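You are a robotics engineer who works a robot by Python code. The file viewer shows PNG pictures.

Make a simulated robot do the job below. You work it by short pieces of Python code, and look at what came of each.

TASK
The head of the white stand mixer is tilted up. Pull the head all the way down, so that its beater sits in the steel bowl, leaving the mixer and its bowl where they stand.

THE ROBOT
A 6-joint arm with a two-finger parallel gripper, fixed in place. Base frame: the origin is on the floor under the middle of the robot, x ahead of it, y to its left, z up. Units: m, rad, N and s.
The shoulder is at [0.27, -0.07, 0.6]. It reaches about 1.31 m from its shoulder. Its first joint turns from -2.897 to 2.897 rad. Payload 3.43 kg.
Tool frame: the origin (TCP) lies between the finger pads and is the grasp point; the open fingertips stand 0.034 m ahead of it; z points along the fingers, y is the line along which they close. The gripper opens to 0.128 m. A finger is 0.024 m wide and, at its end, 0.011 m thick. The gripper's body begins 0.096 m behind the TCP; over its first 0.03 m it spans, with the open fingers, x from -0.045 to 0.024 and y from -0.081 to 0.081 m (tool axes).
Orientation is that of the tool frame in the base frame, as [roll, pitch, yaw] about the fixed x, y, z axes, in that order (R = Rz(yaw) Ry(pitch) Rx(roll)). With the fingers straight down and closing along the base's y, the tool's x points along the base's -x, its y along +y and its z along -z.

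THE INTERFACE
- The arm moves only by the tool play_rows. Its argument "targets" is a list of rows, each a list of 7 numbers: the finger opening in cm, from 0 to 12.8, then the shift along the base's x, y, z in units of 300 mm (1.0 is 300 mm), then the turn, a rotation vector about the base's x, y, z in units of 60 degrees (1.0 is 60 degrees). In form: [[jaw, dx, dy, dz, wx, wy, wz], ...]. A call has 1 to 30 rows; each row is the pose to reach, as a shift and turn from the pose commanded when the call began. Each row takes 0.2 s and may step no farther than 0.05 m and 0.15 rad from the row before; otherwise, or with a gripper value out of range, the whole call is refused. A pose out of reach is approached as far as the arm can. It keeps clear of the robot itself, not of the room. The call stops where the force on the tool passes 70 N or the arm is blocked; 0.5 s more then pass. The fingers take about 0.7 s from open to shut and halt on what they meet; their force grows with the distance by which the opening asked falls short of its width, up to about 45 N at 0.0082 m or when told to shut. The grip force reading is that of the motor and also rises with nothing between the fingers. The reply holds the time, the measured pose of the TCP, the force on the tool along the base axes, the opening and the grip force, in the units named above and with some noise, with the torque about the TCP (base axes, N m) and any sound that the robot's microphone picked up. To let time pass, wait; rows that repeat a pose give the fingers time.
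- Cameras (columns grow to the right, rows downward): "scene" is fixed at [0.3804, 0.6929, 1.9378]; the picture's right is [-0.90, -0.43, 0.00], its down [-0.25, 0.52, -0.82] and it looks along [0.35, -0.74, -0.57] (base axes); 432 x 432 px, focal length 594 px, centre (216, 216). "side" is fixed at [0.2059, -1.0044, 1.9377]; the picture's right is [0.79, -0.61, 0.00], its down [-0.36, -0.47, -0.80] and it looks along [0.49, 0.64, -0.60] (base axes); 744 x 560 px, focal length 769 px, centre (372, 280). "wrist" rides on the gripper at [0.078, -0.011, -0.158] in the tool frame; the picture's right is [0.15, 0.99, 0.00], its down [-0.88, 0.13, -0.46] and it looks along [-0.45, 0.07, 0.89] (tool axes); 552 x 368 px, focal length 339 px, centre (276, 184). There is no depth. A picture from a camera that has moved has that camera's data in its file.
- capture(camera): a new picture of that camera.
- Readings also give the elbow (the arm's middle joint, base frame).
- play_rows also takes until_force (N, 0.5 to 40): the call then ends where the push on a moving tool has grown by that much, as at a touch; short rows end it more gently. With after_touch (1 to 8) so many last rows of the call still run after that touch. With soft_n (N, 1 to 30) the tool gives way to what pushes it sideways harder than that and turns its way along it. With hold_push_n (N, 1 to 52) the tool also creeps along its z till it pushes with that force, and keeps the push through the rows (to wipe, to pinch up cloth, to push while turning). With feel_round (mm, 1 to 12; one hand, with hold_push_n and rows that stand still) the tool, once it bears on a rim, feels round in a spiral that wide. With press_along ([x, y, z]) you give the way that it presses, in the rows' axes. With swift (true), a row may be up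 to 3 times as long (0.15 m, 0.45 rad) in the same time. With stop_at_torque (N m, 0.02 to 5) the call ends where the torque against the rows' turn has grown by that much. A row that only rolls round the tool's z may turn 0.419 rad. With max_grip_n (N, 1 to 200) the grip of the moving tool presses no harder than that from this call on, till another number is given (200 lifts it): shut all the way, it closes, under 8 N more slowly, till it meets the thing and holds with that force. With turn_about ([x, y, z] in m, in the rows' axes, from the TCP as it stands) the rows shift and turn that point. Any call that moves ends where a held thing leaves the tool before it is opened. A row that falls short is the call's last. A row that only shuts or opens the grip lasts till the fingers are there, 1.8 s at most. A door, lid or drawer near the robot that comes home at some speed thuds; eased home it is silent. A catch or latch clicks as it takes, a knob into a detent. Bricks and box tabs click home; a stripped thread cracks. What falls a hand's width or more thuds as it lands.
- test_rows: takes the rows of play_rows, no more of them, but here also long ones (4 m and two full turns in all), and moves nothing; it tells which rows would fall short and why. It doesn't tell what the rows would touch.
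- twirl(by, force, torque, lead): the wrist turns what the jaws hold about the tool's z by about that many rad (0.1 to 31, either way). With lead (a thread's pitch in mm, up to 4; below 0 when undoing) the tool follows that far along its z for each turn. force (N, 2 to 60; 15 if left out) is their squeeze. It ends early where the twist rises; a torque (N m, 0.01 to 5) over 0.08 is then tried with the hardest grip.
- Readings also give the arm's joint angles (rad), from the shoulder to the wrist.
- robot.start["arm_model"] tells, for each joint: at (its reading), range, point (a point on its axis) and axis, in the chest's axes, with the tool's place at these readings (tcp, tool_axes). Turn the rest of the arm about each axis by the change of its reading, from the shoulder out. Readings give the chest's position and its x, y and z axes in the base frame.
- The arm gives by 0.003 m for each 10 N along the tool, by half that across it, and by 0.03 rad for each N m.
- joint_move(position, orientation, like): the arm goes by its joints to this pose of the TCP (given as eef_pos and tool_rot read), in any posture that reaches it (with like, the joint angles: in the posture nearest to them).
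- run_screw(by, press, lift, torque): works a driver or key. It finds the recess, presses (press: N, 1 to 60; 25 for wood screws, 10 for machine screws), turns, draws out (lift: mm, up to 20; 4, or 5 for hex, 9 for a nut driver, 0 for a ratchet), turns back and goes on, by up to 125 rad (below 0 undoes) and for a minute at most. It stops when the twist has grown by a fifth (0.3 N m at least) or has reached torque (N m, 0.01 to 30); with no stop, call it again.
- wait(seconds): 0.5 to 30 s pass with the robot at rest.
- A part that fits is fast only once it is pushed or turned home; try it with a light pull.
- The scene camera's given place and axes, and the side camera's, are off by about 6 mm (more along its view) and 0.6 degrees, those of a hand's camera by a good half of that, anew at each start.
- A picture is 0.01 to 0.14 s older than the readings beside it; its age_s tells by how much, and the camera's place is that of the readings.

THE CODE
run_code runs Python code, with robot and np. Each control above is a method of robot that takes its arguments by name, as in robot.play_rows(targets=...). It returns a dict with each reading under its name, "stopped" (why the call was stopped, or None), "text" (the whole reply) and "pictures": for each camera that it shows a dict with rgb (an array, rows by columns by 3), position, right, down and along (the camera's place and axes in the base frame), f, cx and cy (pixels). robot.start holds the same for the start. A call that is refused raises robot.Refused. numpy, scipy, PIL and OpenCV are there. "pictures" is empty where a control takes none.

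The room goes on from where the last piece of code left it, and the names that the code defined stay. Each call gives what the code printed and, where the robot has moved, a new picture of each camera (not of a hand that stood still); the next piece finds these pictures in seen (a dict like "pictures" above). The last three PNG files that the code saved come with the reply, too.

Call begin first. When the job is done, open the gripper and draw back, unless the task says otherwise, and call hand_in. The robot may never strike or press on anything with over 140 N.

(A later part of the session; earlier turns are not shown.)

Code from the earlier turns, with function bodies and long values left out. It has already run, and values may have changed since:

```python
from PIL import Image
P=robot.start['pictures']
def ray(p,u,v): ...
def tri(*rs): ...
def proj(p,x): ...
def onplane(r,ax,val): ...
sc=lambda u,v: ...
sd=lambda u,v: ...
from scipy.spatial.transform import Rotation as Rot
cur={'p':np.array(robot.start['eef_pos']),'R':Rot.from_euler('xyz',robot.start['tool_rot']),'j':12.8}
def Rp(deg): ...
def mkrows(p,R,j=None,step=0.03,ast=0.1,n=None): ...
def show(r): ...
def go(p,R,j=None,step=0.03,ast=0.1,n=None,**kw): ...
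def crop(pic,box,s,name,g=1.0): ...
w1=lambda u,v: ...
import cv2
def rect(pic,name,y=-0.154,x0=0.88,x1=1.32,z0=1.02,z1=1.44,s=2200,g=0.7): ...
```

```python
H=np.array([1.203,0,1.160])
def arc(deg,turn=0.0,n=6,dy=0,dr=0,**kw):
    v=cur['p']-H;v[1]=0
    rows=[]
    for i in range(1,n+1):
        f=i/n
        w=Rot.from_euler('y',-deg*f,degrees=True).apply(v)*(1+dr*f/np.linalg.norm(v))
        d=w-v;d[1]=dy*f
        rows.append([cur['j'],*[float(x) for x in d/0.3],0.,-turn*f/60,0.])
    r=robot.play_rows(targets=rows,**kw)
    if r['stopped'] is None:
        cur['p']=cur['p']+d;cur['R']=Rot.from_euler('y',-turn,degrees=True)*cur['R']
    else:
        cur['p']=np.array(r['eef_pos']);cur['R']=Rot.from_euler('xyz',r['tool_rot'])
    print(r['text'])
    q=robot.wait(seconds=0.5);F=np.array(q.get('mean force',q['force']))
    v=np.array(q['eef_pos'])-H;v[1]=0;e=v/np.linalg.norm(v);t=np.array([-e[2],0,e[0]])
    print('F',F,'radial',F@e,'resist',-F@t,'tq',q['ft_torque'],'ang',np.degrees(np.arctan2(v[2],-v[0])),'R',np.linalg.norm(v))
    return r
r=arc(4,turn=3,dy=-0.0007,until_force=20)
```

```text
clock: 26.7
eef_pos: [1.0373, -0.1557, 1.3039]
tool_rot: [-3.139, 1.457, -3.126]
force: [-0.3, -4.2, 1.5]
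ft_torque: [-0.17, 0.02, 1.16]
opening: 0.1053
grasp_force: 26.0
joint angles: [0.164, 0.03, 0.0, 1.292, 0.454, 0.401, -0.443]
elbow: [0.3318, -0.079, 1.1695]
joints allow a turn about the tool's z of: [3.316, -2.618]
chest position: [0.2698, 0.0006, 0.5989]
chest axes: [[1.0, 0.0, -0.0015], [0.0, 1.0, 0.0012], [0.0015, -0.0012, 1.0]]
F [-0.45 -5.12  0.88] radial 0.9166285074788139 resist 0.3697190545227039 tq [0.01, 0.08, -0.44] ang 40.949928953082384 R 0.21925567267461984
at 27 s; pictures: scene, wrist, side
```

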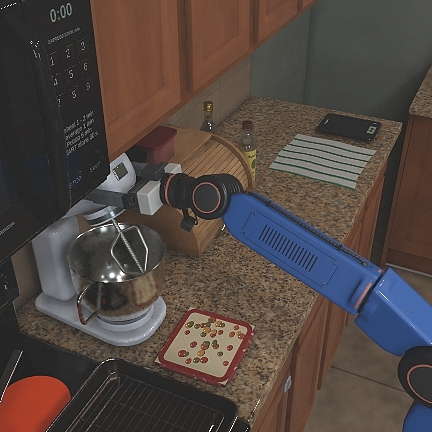

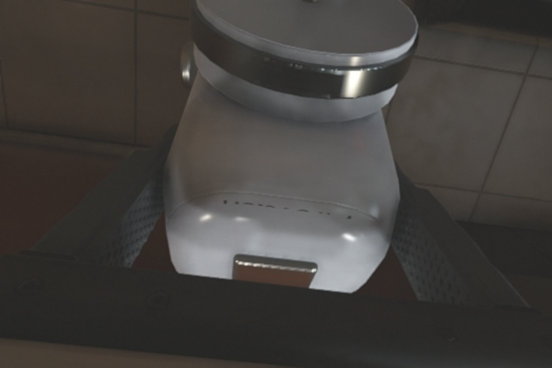

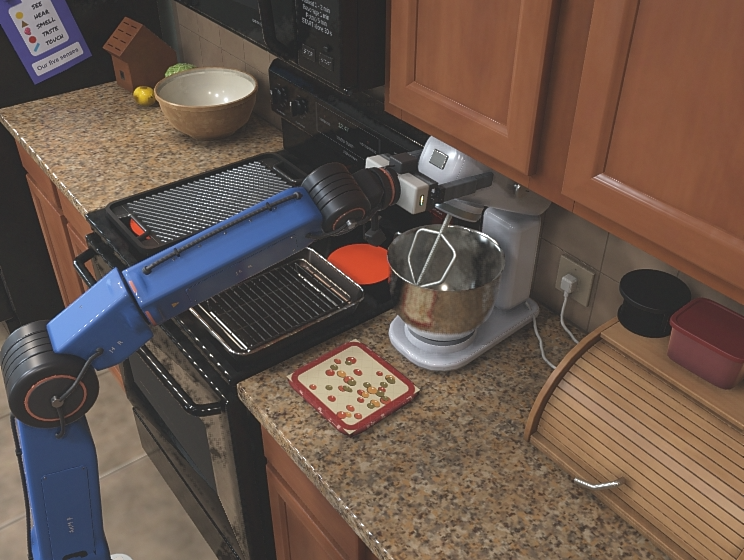

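```python
r=arc(8,turn=0,n=10,dy=-0.0007,until_force=20)
```

```text
clock: 29.6
eef_pos: [1.0173, -0.153, 1.2768]
tool_rot: [-3.122, 1.448, -3.121]
force: [-8.7, -0.1, 0.6]
ft_torque: [-0.15, 0.28, 0.35]
opening: 0.1051
grasp_force: 25.6
joint angles: [0.164, -0.019, 0.0, 1.4, 0.487, 0.354, -0.485]
elbow: [0.3047, -0.0744, 1.1788]
joints allow a turn about the tool's z of: [3.491, -2.443]
chest position: [0.2697, 0.0007, 0.5989]
chest axes: [[1.0, 0.0, -0.0013], [0.0, 1.0, 0.001], [0.0013, -0.001, 1.0]]
F [-8.32  0.16 -0.19] radial 6.946900787149306 resist -4.582474162884539 tq [-0.1, 0.36, -0.19] ang 32.102349039930616 R 0.219218475498759
at 30 s; pictures: scene, wrist, side
```

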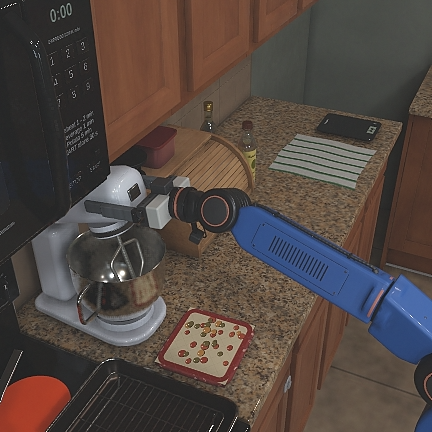

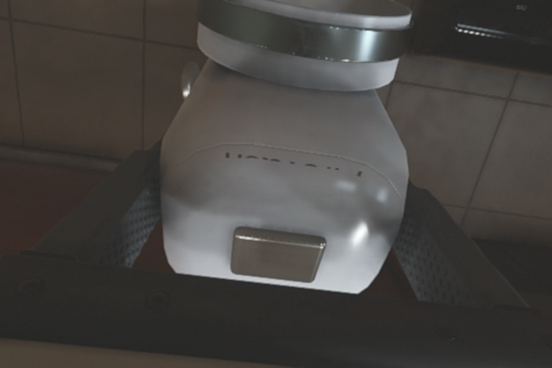

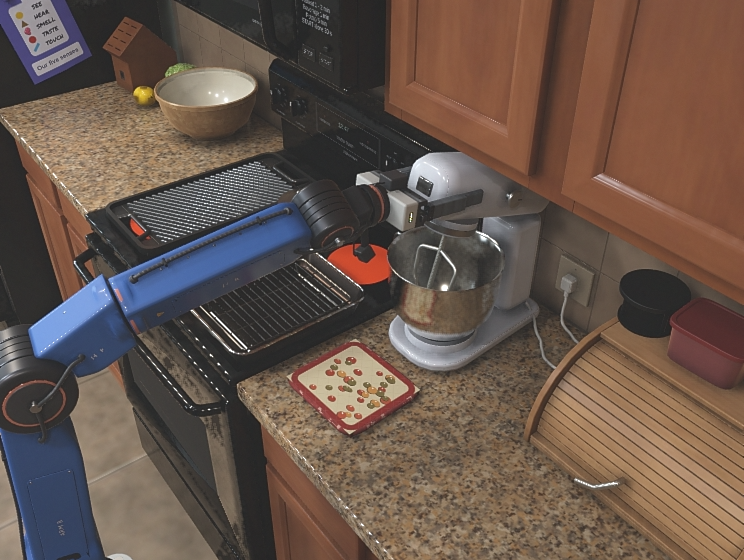

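```python
r=arc(8,turn=0,n=10,dr=0.003,until_force=15)
```

```text
clock: 32.5
eef_pos: [1.0034, -0.1543, 1.25]
tool_rot: [-3.097, 1.444, -3.099]
force: [0.3, 3.4, -5.6]
ft_torque: [-0.27, 0.35, 0.44]
opening: 0.105
grasp_force: 24.7
joint angles: [0.169, -0.056, 0.0, 1.492, 0.576, 0.309, -0.583]
elbow: [0.2824, -0.071, 1.1745]
joints allow a turn about the tool's z of: [3.665, -2.443]
chest position: [0.2701, 0.0008, 0.5987]
chest axes: [[1.0, 0.0001, -0.002], [-0.0001, 1.0, 0.0008], [0.002, -0.0008, 1.0]]
F [ 0.41  2.44 -6.51] radial -3.0499209763585995 resist -5.765950228537166 tq [-0.24, 0.44, -0.17] ang 24.273039357105212 R 0.21917584264694867
at 33 s; pictures: scene, wrist, side
```

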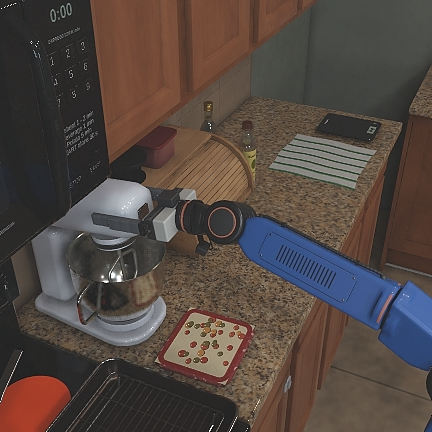

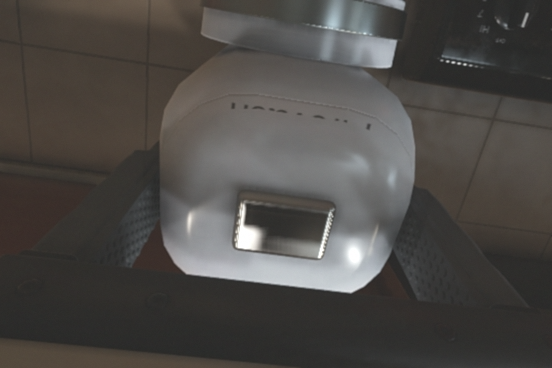

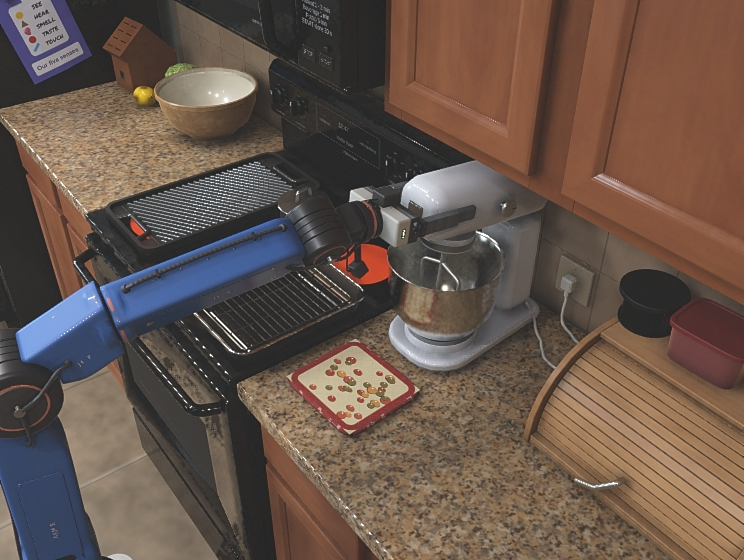

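```python
r=arc(7,turn=0,n=10,dr=0.0,dy=0.0003,until_force=12)
```

```text
clock: 34.5
eef_pos: [0.9977, -0.1516, 1.2417]
tool_rot: [-3.077, 1.434, -3.075]
force: [-3.0, 5.6, -5.7]
ft_torque: [-0.17, 0.42, 0.61]
opening: 0.1036
grasp_force: 26.9
joint angles: [0.173, -0.068, 0.0, 1.517, 0.593, 0.311, -0.606]
elbow: [0.2755, -0.0717, 1.1736]
joints allow a turn about the tool's z of: [3.665, -2.443]
chest position: [0.2699, 0.001, 0.5988]
chest axes: [[1.0, 0.0, -0.0018], [0.0, 1.0, 0.0005], [0.0018, -0.0005, 1.0]]
heard: click
stopped in row 5: the force on the tool changed by as much as was asked; the commanded pose now lies on the row's line, as far along as the tool got
F [-2.32  5.67 -5.43] radial 0.14385906583505698 resist -5.90310126706099 tq [-0.4, 0.36, 0.63] ang 21.73885953356679 R 0.22112614047190357
at 35 s; pictures: scene, wrist, side
```

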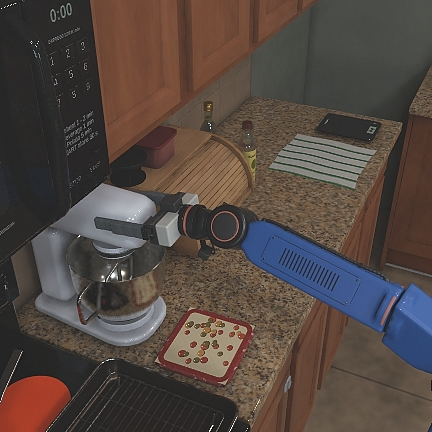

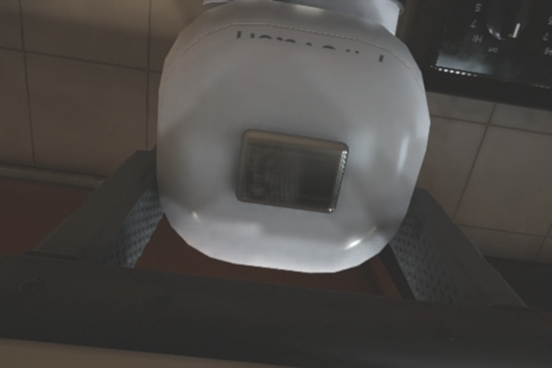

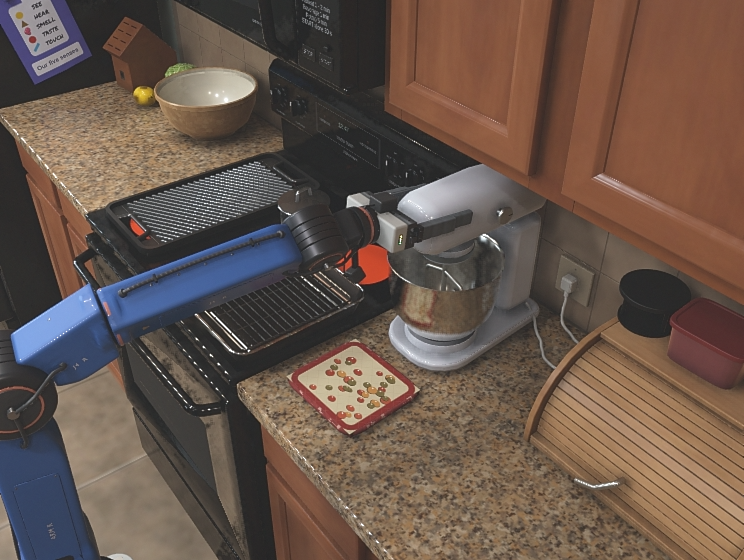

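```python
W4=seen['wrist']
for x in (0.935,0.945,0.955): print(onplane(ray(W4,293,170),0,x))
c0=np.array([1.007,-0.154,1.344])
for d in (22,24,26,28,30,32):
    c=H+Rot.from_euler('y',-d,degrees=True).apply(c0-H);print(d,c,proj(W4,c))
crop(seen['side'],(340,130,580,390),4,'a.png',0.8)
crop(seen['scene'],(0,150,220,370),4,'b.png',0.8)
```

```text
[ 0.935  -0.1542  1.2143]
[ 0.945  -0.153   1.2173]
[ 0.955  -0.1518  1.2204]
22 [ 0.9523 -0.154   1.2572] [273.1886 255.4154]
24 [ 0.9491 -0.154   1.2484] [276.6048 240.6911]
26 [ 0.9462 -0.154   1.2395] [280.3602 223.9569]
28 [ 0.9436 -0.154   1.2304] [284.4738 205.0573]
30 [ 0.9413 -0.154   1.2213] [288.9627 183.8412]
32 [ 0.9393 -0.154   1.2122] [293.8408 160.1673]
at 35 s; pictures: a.png, b.png
```

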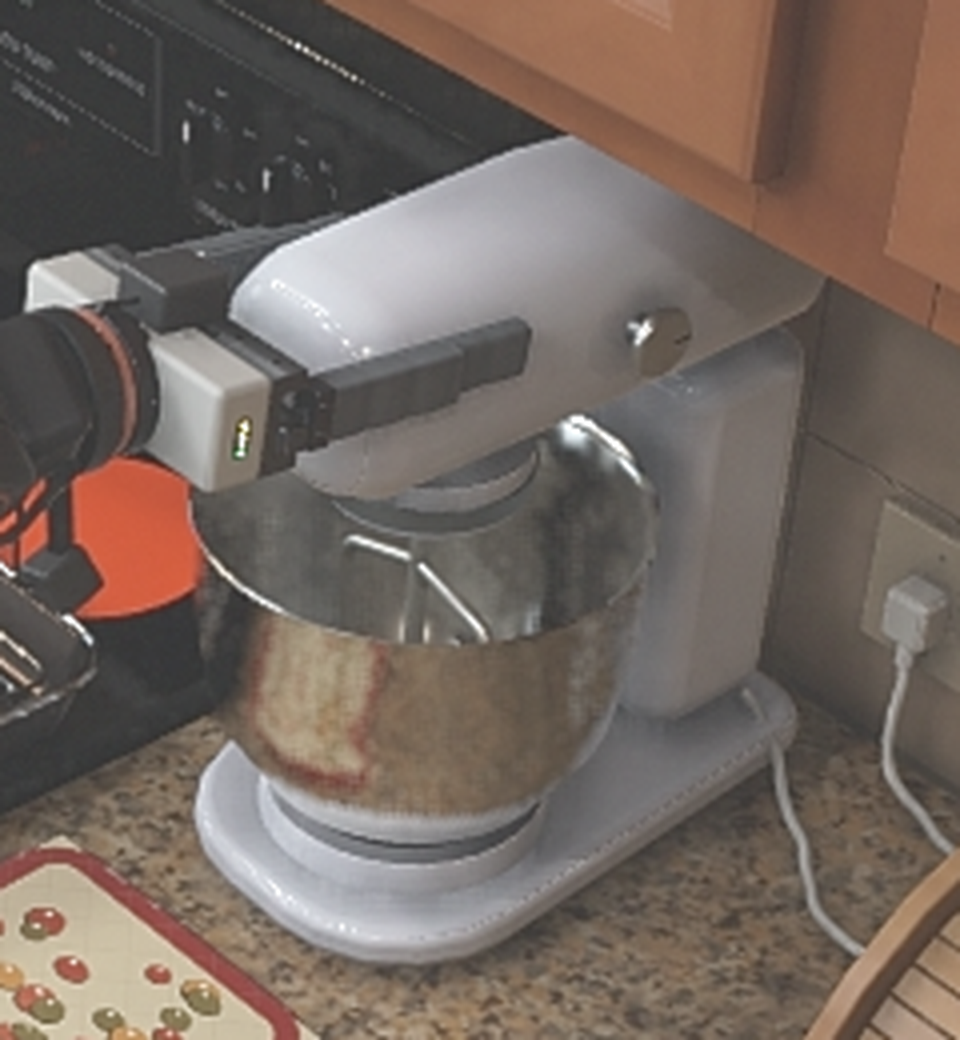

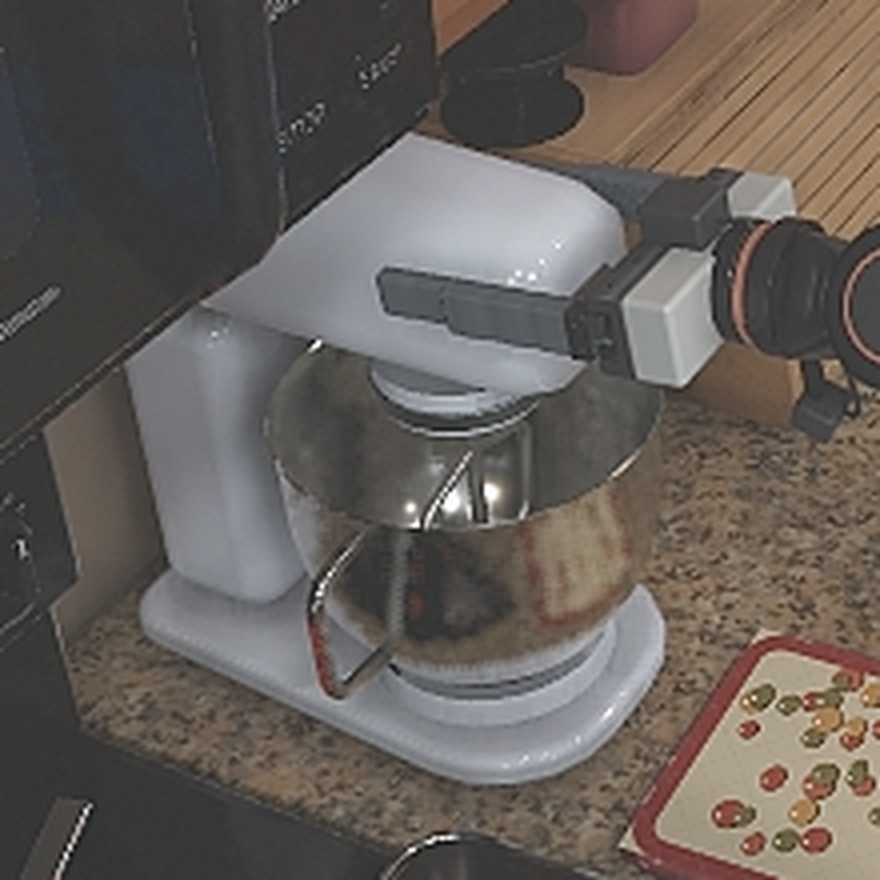

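```python
r=arc(2.0,turn=0,n=8,dr=0.0,dy=0.001,until_force=14)
W5=robot.capture(camera='wrist')['pictures']['wrist']
crop(W5,(150,40,450,300),3,'a.png',0.7)
print(proj(W5,onplane(ray(W4,293,170),0,0.94)))
```

```text
clock: 36.7
eef_pos: [0.9962, -0.1527, 1.2408]
tool_rot: [-3.1, 1.466, -3.106]
force: [7.7, 1.0, 6.3]
ft_torque: [-0.15, -0.3, -0.26]
opening: 0.1034
grasp_force: 26.0
joint angles: [0.168, -0.075, 0.0, 1.541, 0.658, 0.262, -0.663]
elbow: [0.2725, -0.0697, 1.1736]
joints allow a turn about the tool's z of: [3.665, -2.269]
chest position: [0.2699, 0.0008, 0.5989]
chest axes: [[1.0, -0.0001, -0.0016], [0.0001, 1.0, 0.0007], [0.0016, -0.0007, 1.0]]
F [7.5  1.12 5.82] radial -4.873764551595121 resist 8.146706027322628 tq [-0.21, -0.33, 0.31] ang 21.298575785594817 R 0.22217445847801684
[287.2289 170.716 ]
at 37 s; pictures: scene, wrist, side, a.png
```

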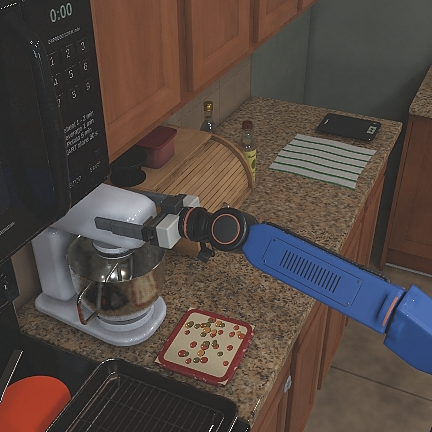

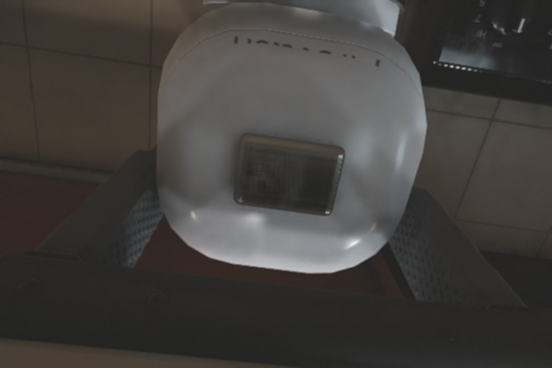

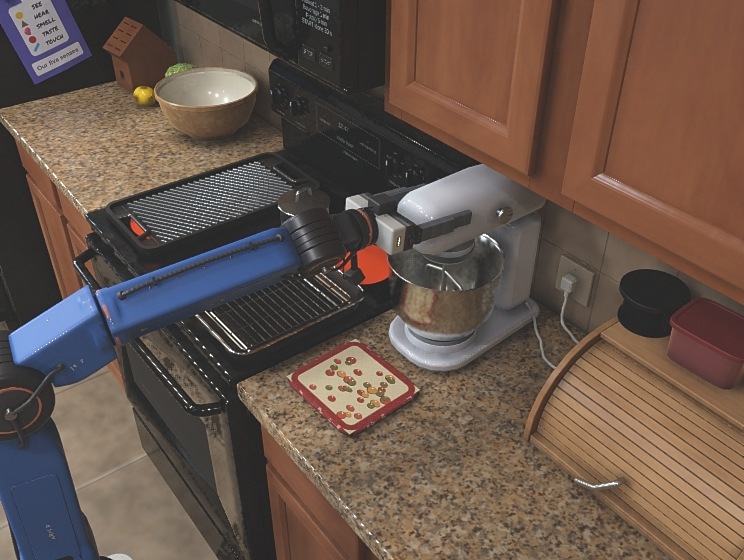

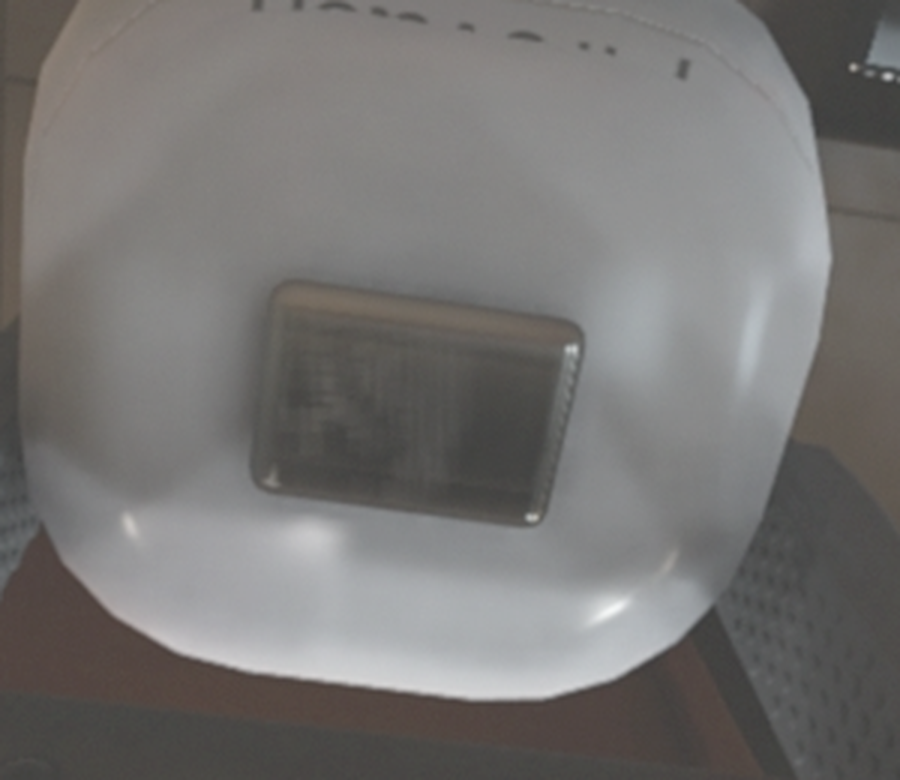

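```python
r=go(cur['p']+np.array([0.001,0,0.001]),cur['R'],j=12.8,n=6)
print(r['opening'])
if r['opening']>0.125:
    r=go([0.89,cur['p'][1],1.26],cur['R'],step=0.012,until_force=8)
```

```text
clock: 39.9
eef_pos: [0.9964, -0.1531, 1.2362]
tool_rot: [-3.134, 1.453, 3.141]
force: [-0.7, 0.1, 1.2]
ft_torque: [0.02, 0.0, 0.01]
opening: 0.128
grasp_force: 0.0
joint angles: [0.166, -0.075, 0.0, 1.543, 0.625, 0.271, -0.628]
elbow: [0.2725, -0.0697, 1.1736]
joints allow a turn about the tool's z of: [3.665, -2.269]
chest position: [0.2698, 0.0008, 0.5989]
chest axes: [[1.0, 0.0, -0.0015], [0.0, 1.0, 0.0008], [0.0015, -0.0008, 1.0]]
0.128
clock: 44.8
eef_pos: [0.8904, -0.1528, 1.2618]
tool_rot: [-3.13, 1.454, -3.14]
force: [0.2, 0.7, 0.2]
ft_torque: [0.01, 0.02, 0.04]
opening: 0.128
grasp_force: 0.1
joint angles: [0.213, -0.244, 0.0, 1.644, 0.627, 0.353, -0.623]
elbow: [0.1774, -0.0494, 1.1659]
joints allow a turn about the tool's z of: [3.665, -2.269]
chest position: [0.2697, 0.0008, 0.5989]
chest axes: [[1.0, 0.0, -0.0013], [0.0, 1.0, 0.0008], [0.0013, -0.0008, 1.0]]
at 45 s; pictures: scene, wrist, side
```

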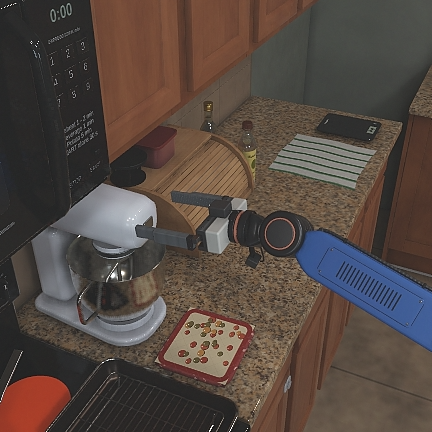

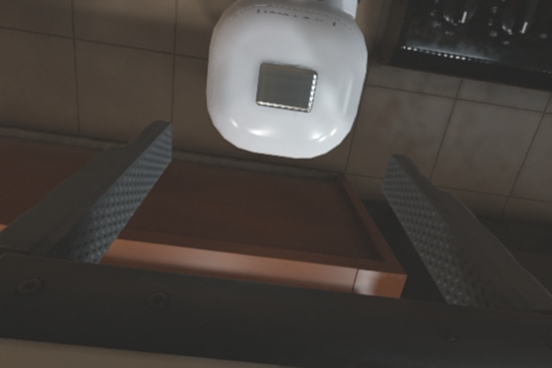

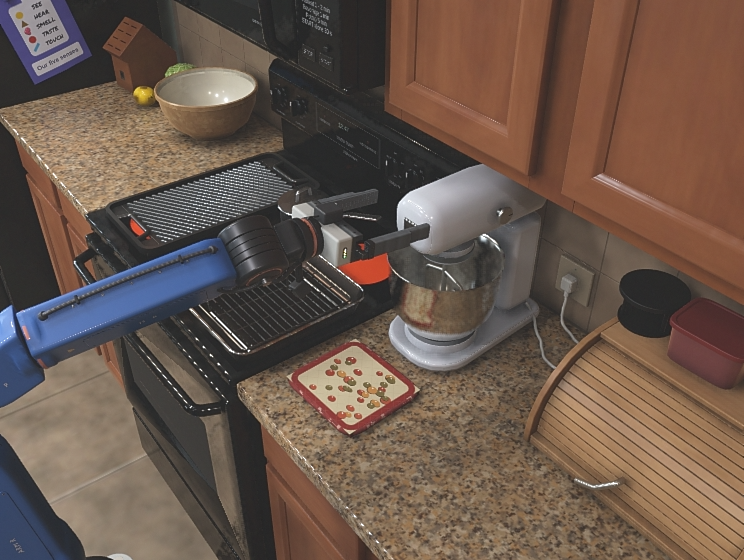

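```python
r=go([0.80,-0.154,1.28],Rp(75),step=0.02)
r=go([0.83,-0.40,1.22],Rot.from_euler('z',38,degrees=True)*Rp(55),ast=0.06,step=0.02)
W6=robot.capture(camera='wrist')['pictures']['wrist']
rect(W6,'a.png',z0=0.95,z1=1.35)
```

```text
clock: 46.2
eef_pos: [0.7998, -0.1564, 1.2806]
tool_rot: [3.096, 1.328, 3.091]
force: [-0.3, -0.5, -0.1]
ft_torque: [-0.04, -0.01, 0.03]
opening: 0.128
grasp_force: 0.0
joint angles: [0.29, -0.351, 0.0, 1.616, 0.494, 0.616, -0.473]
elbow: [0.123, -0.0263, 1.1531]
joints allow a turn about the tool's z of: [3.491, -2.443]
chest position: [0.2696, 0.0009, 0.599]
chest axes: [[1.0, 0.0, -0.0011], [0.0, 1.0, 0.0007], [0.0011, -0.0007, 1.0]]
clock: 49.3
eef_pos: [0.8302, -0.403, 1.2199]
tool_rot: [3.121, 0.979, -2.506]
force: [-0.5, -0.2, 0.1]
ft_torque: [0.0, 0.03, 0.0]
opening: 0.128
grasp_force: 0.0
joint angles: [0.86, 0.208, 0.0, 1.007, 0.995, 1.724, -1.234]
elbow: [0.3754, -0.1926, 1.1513]
joints allow a turn about the tool's z of: [4.189, -1.745]
chest position: [0.2704, -0.0021, 0.5989]
chest axes: [[1.0, -0.0001, -0.0015], [0.0001, 1.0, 0.0019], [0.0015, -0.0019, 1.0]]
at 49 s; pictures: scene, wrist, side, a.png
```

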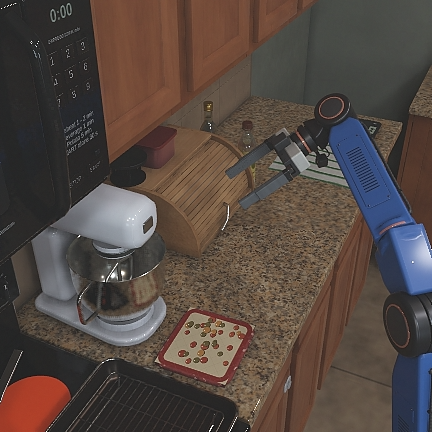

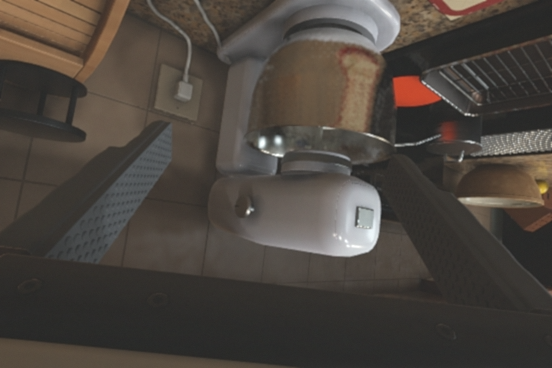

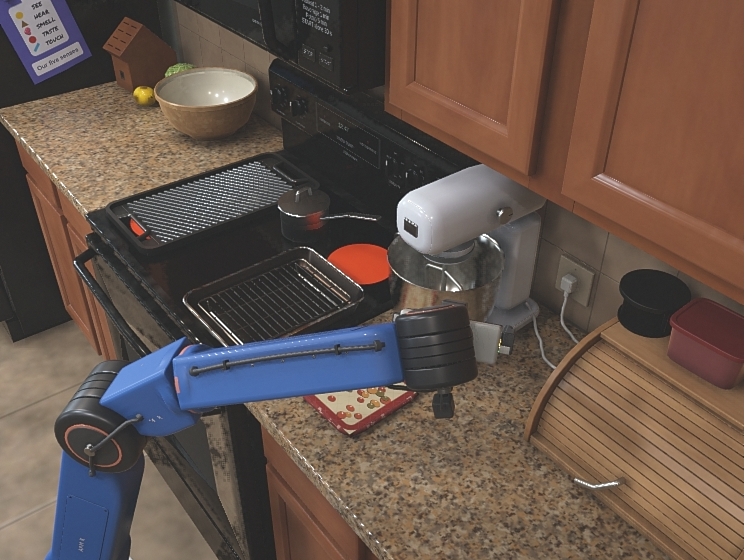

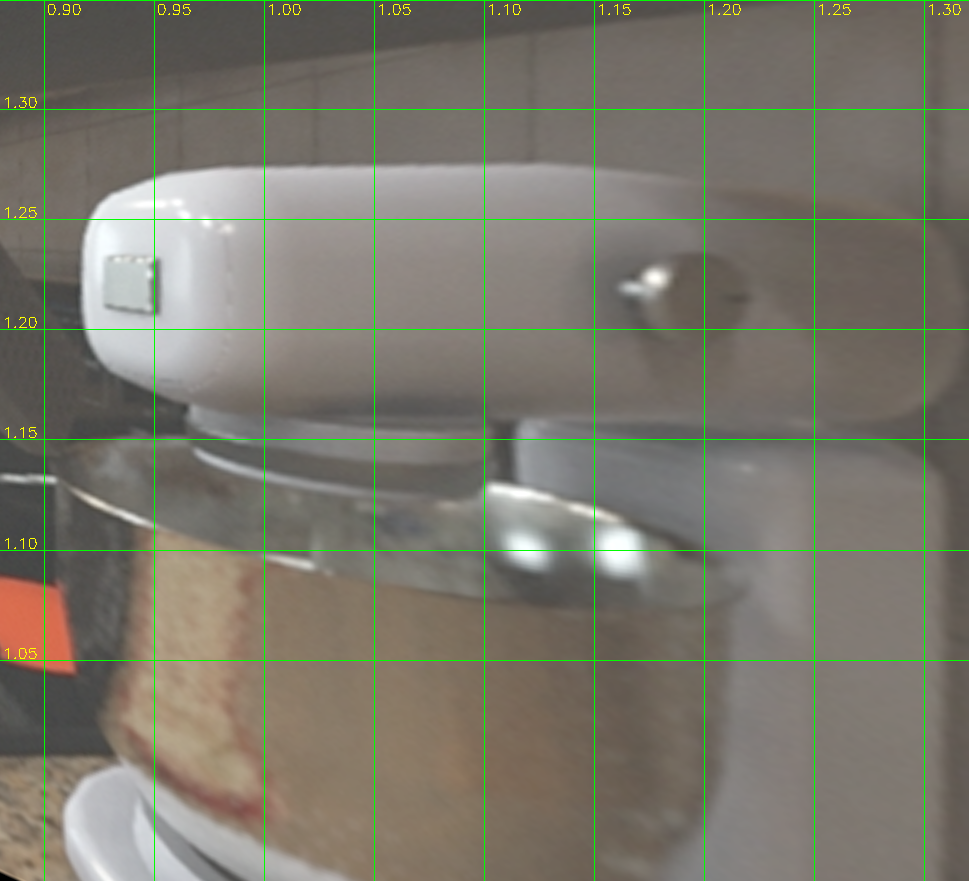

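```python
r=go([0.66,-0.31,1.20],Rp(45),ast=0.06,step=0.02)
robot.wait(seconds=2)
a=robot.capture(camera='side')['pictures']['side']['rgb'];b=robot.capture(camera='scene')['pictures']['scene']['rgb']
im=np.hstack([P['side']['rgb'][130:390,370:570],a[130:390,370:570]]);Image.fromarray(im).resize((1200,780),Image.LANCZOS).save('a.png')
for n,x,y,bx in [('side',P['side']['rgb'],a,(315,375,385,545)),('scene',P['scene']['rgb'],b,(290,348,30,170))]:
    f=lambda z:cv2.cvtColor(z[bx[0]:bx[1],bx[2]:bx[3]],cv2.COLOR_RGB2GRAY).astype(np.float32)
    print(n,np.abs(f(x)-f(y)).mean(),cv2.phaseCorrelate(f(x),f(y)))
```

```text
clock: 52.2
eef_pos: [0.6614, -0.3143, 1.2009]
tool_rot: [3.136, 0.808, 3.126]
force: [-0.3, 0.6, -0.2]
ft_torque: [-0.03, 0.0, -0.05]
opening: 0.128
grasp_force: 0.2
joint angles: [0.857, -0.291, 0.0, 1.499, 0.588, 1.368, -0.794]
elbow: [0.1877, 0.0214, 1.1611]
joints allow a turn about the tool's z of: [3.665, -2.094]
chest position: [0.2707, -0.0002, 0.5986]
chest axes: [[1.0, -0.0001, -0.0011], [0.0001, 1.0, 0.0008], [0.0011, -0.0008, 1.0]]
side 2.475625 ((0.06500852200828433, 0.040356202564893806), 0.9894116612275442)
scene 1.8378079 ((0.04525652060850405, -0.03086333441040523), 0.9677664240201315)
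at 54 s; pictures: scene, wrist, side, a.png
```

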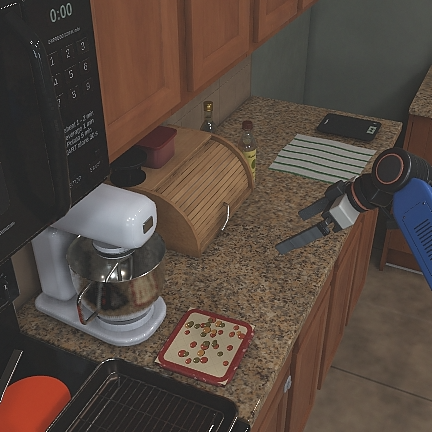

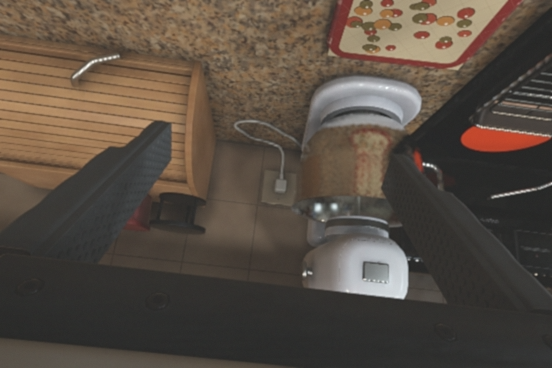

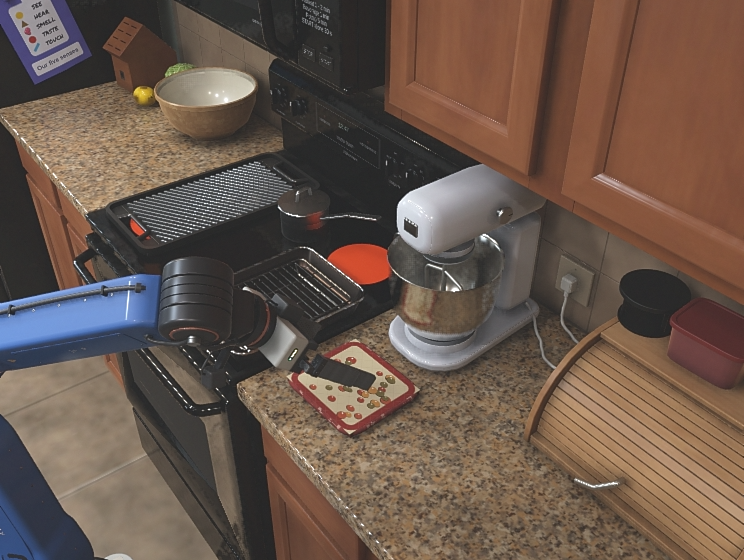

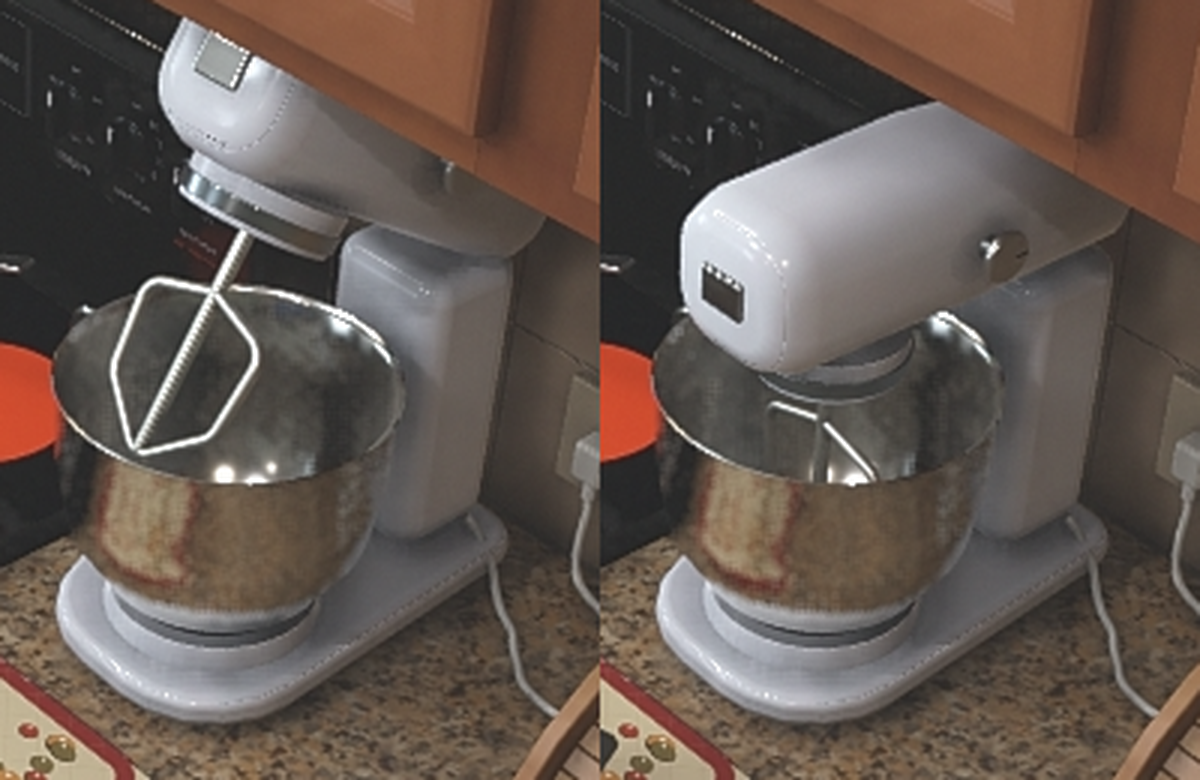

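Request:
hand_in()

```text
Handed in.
```

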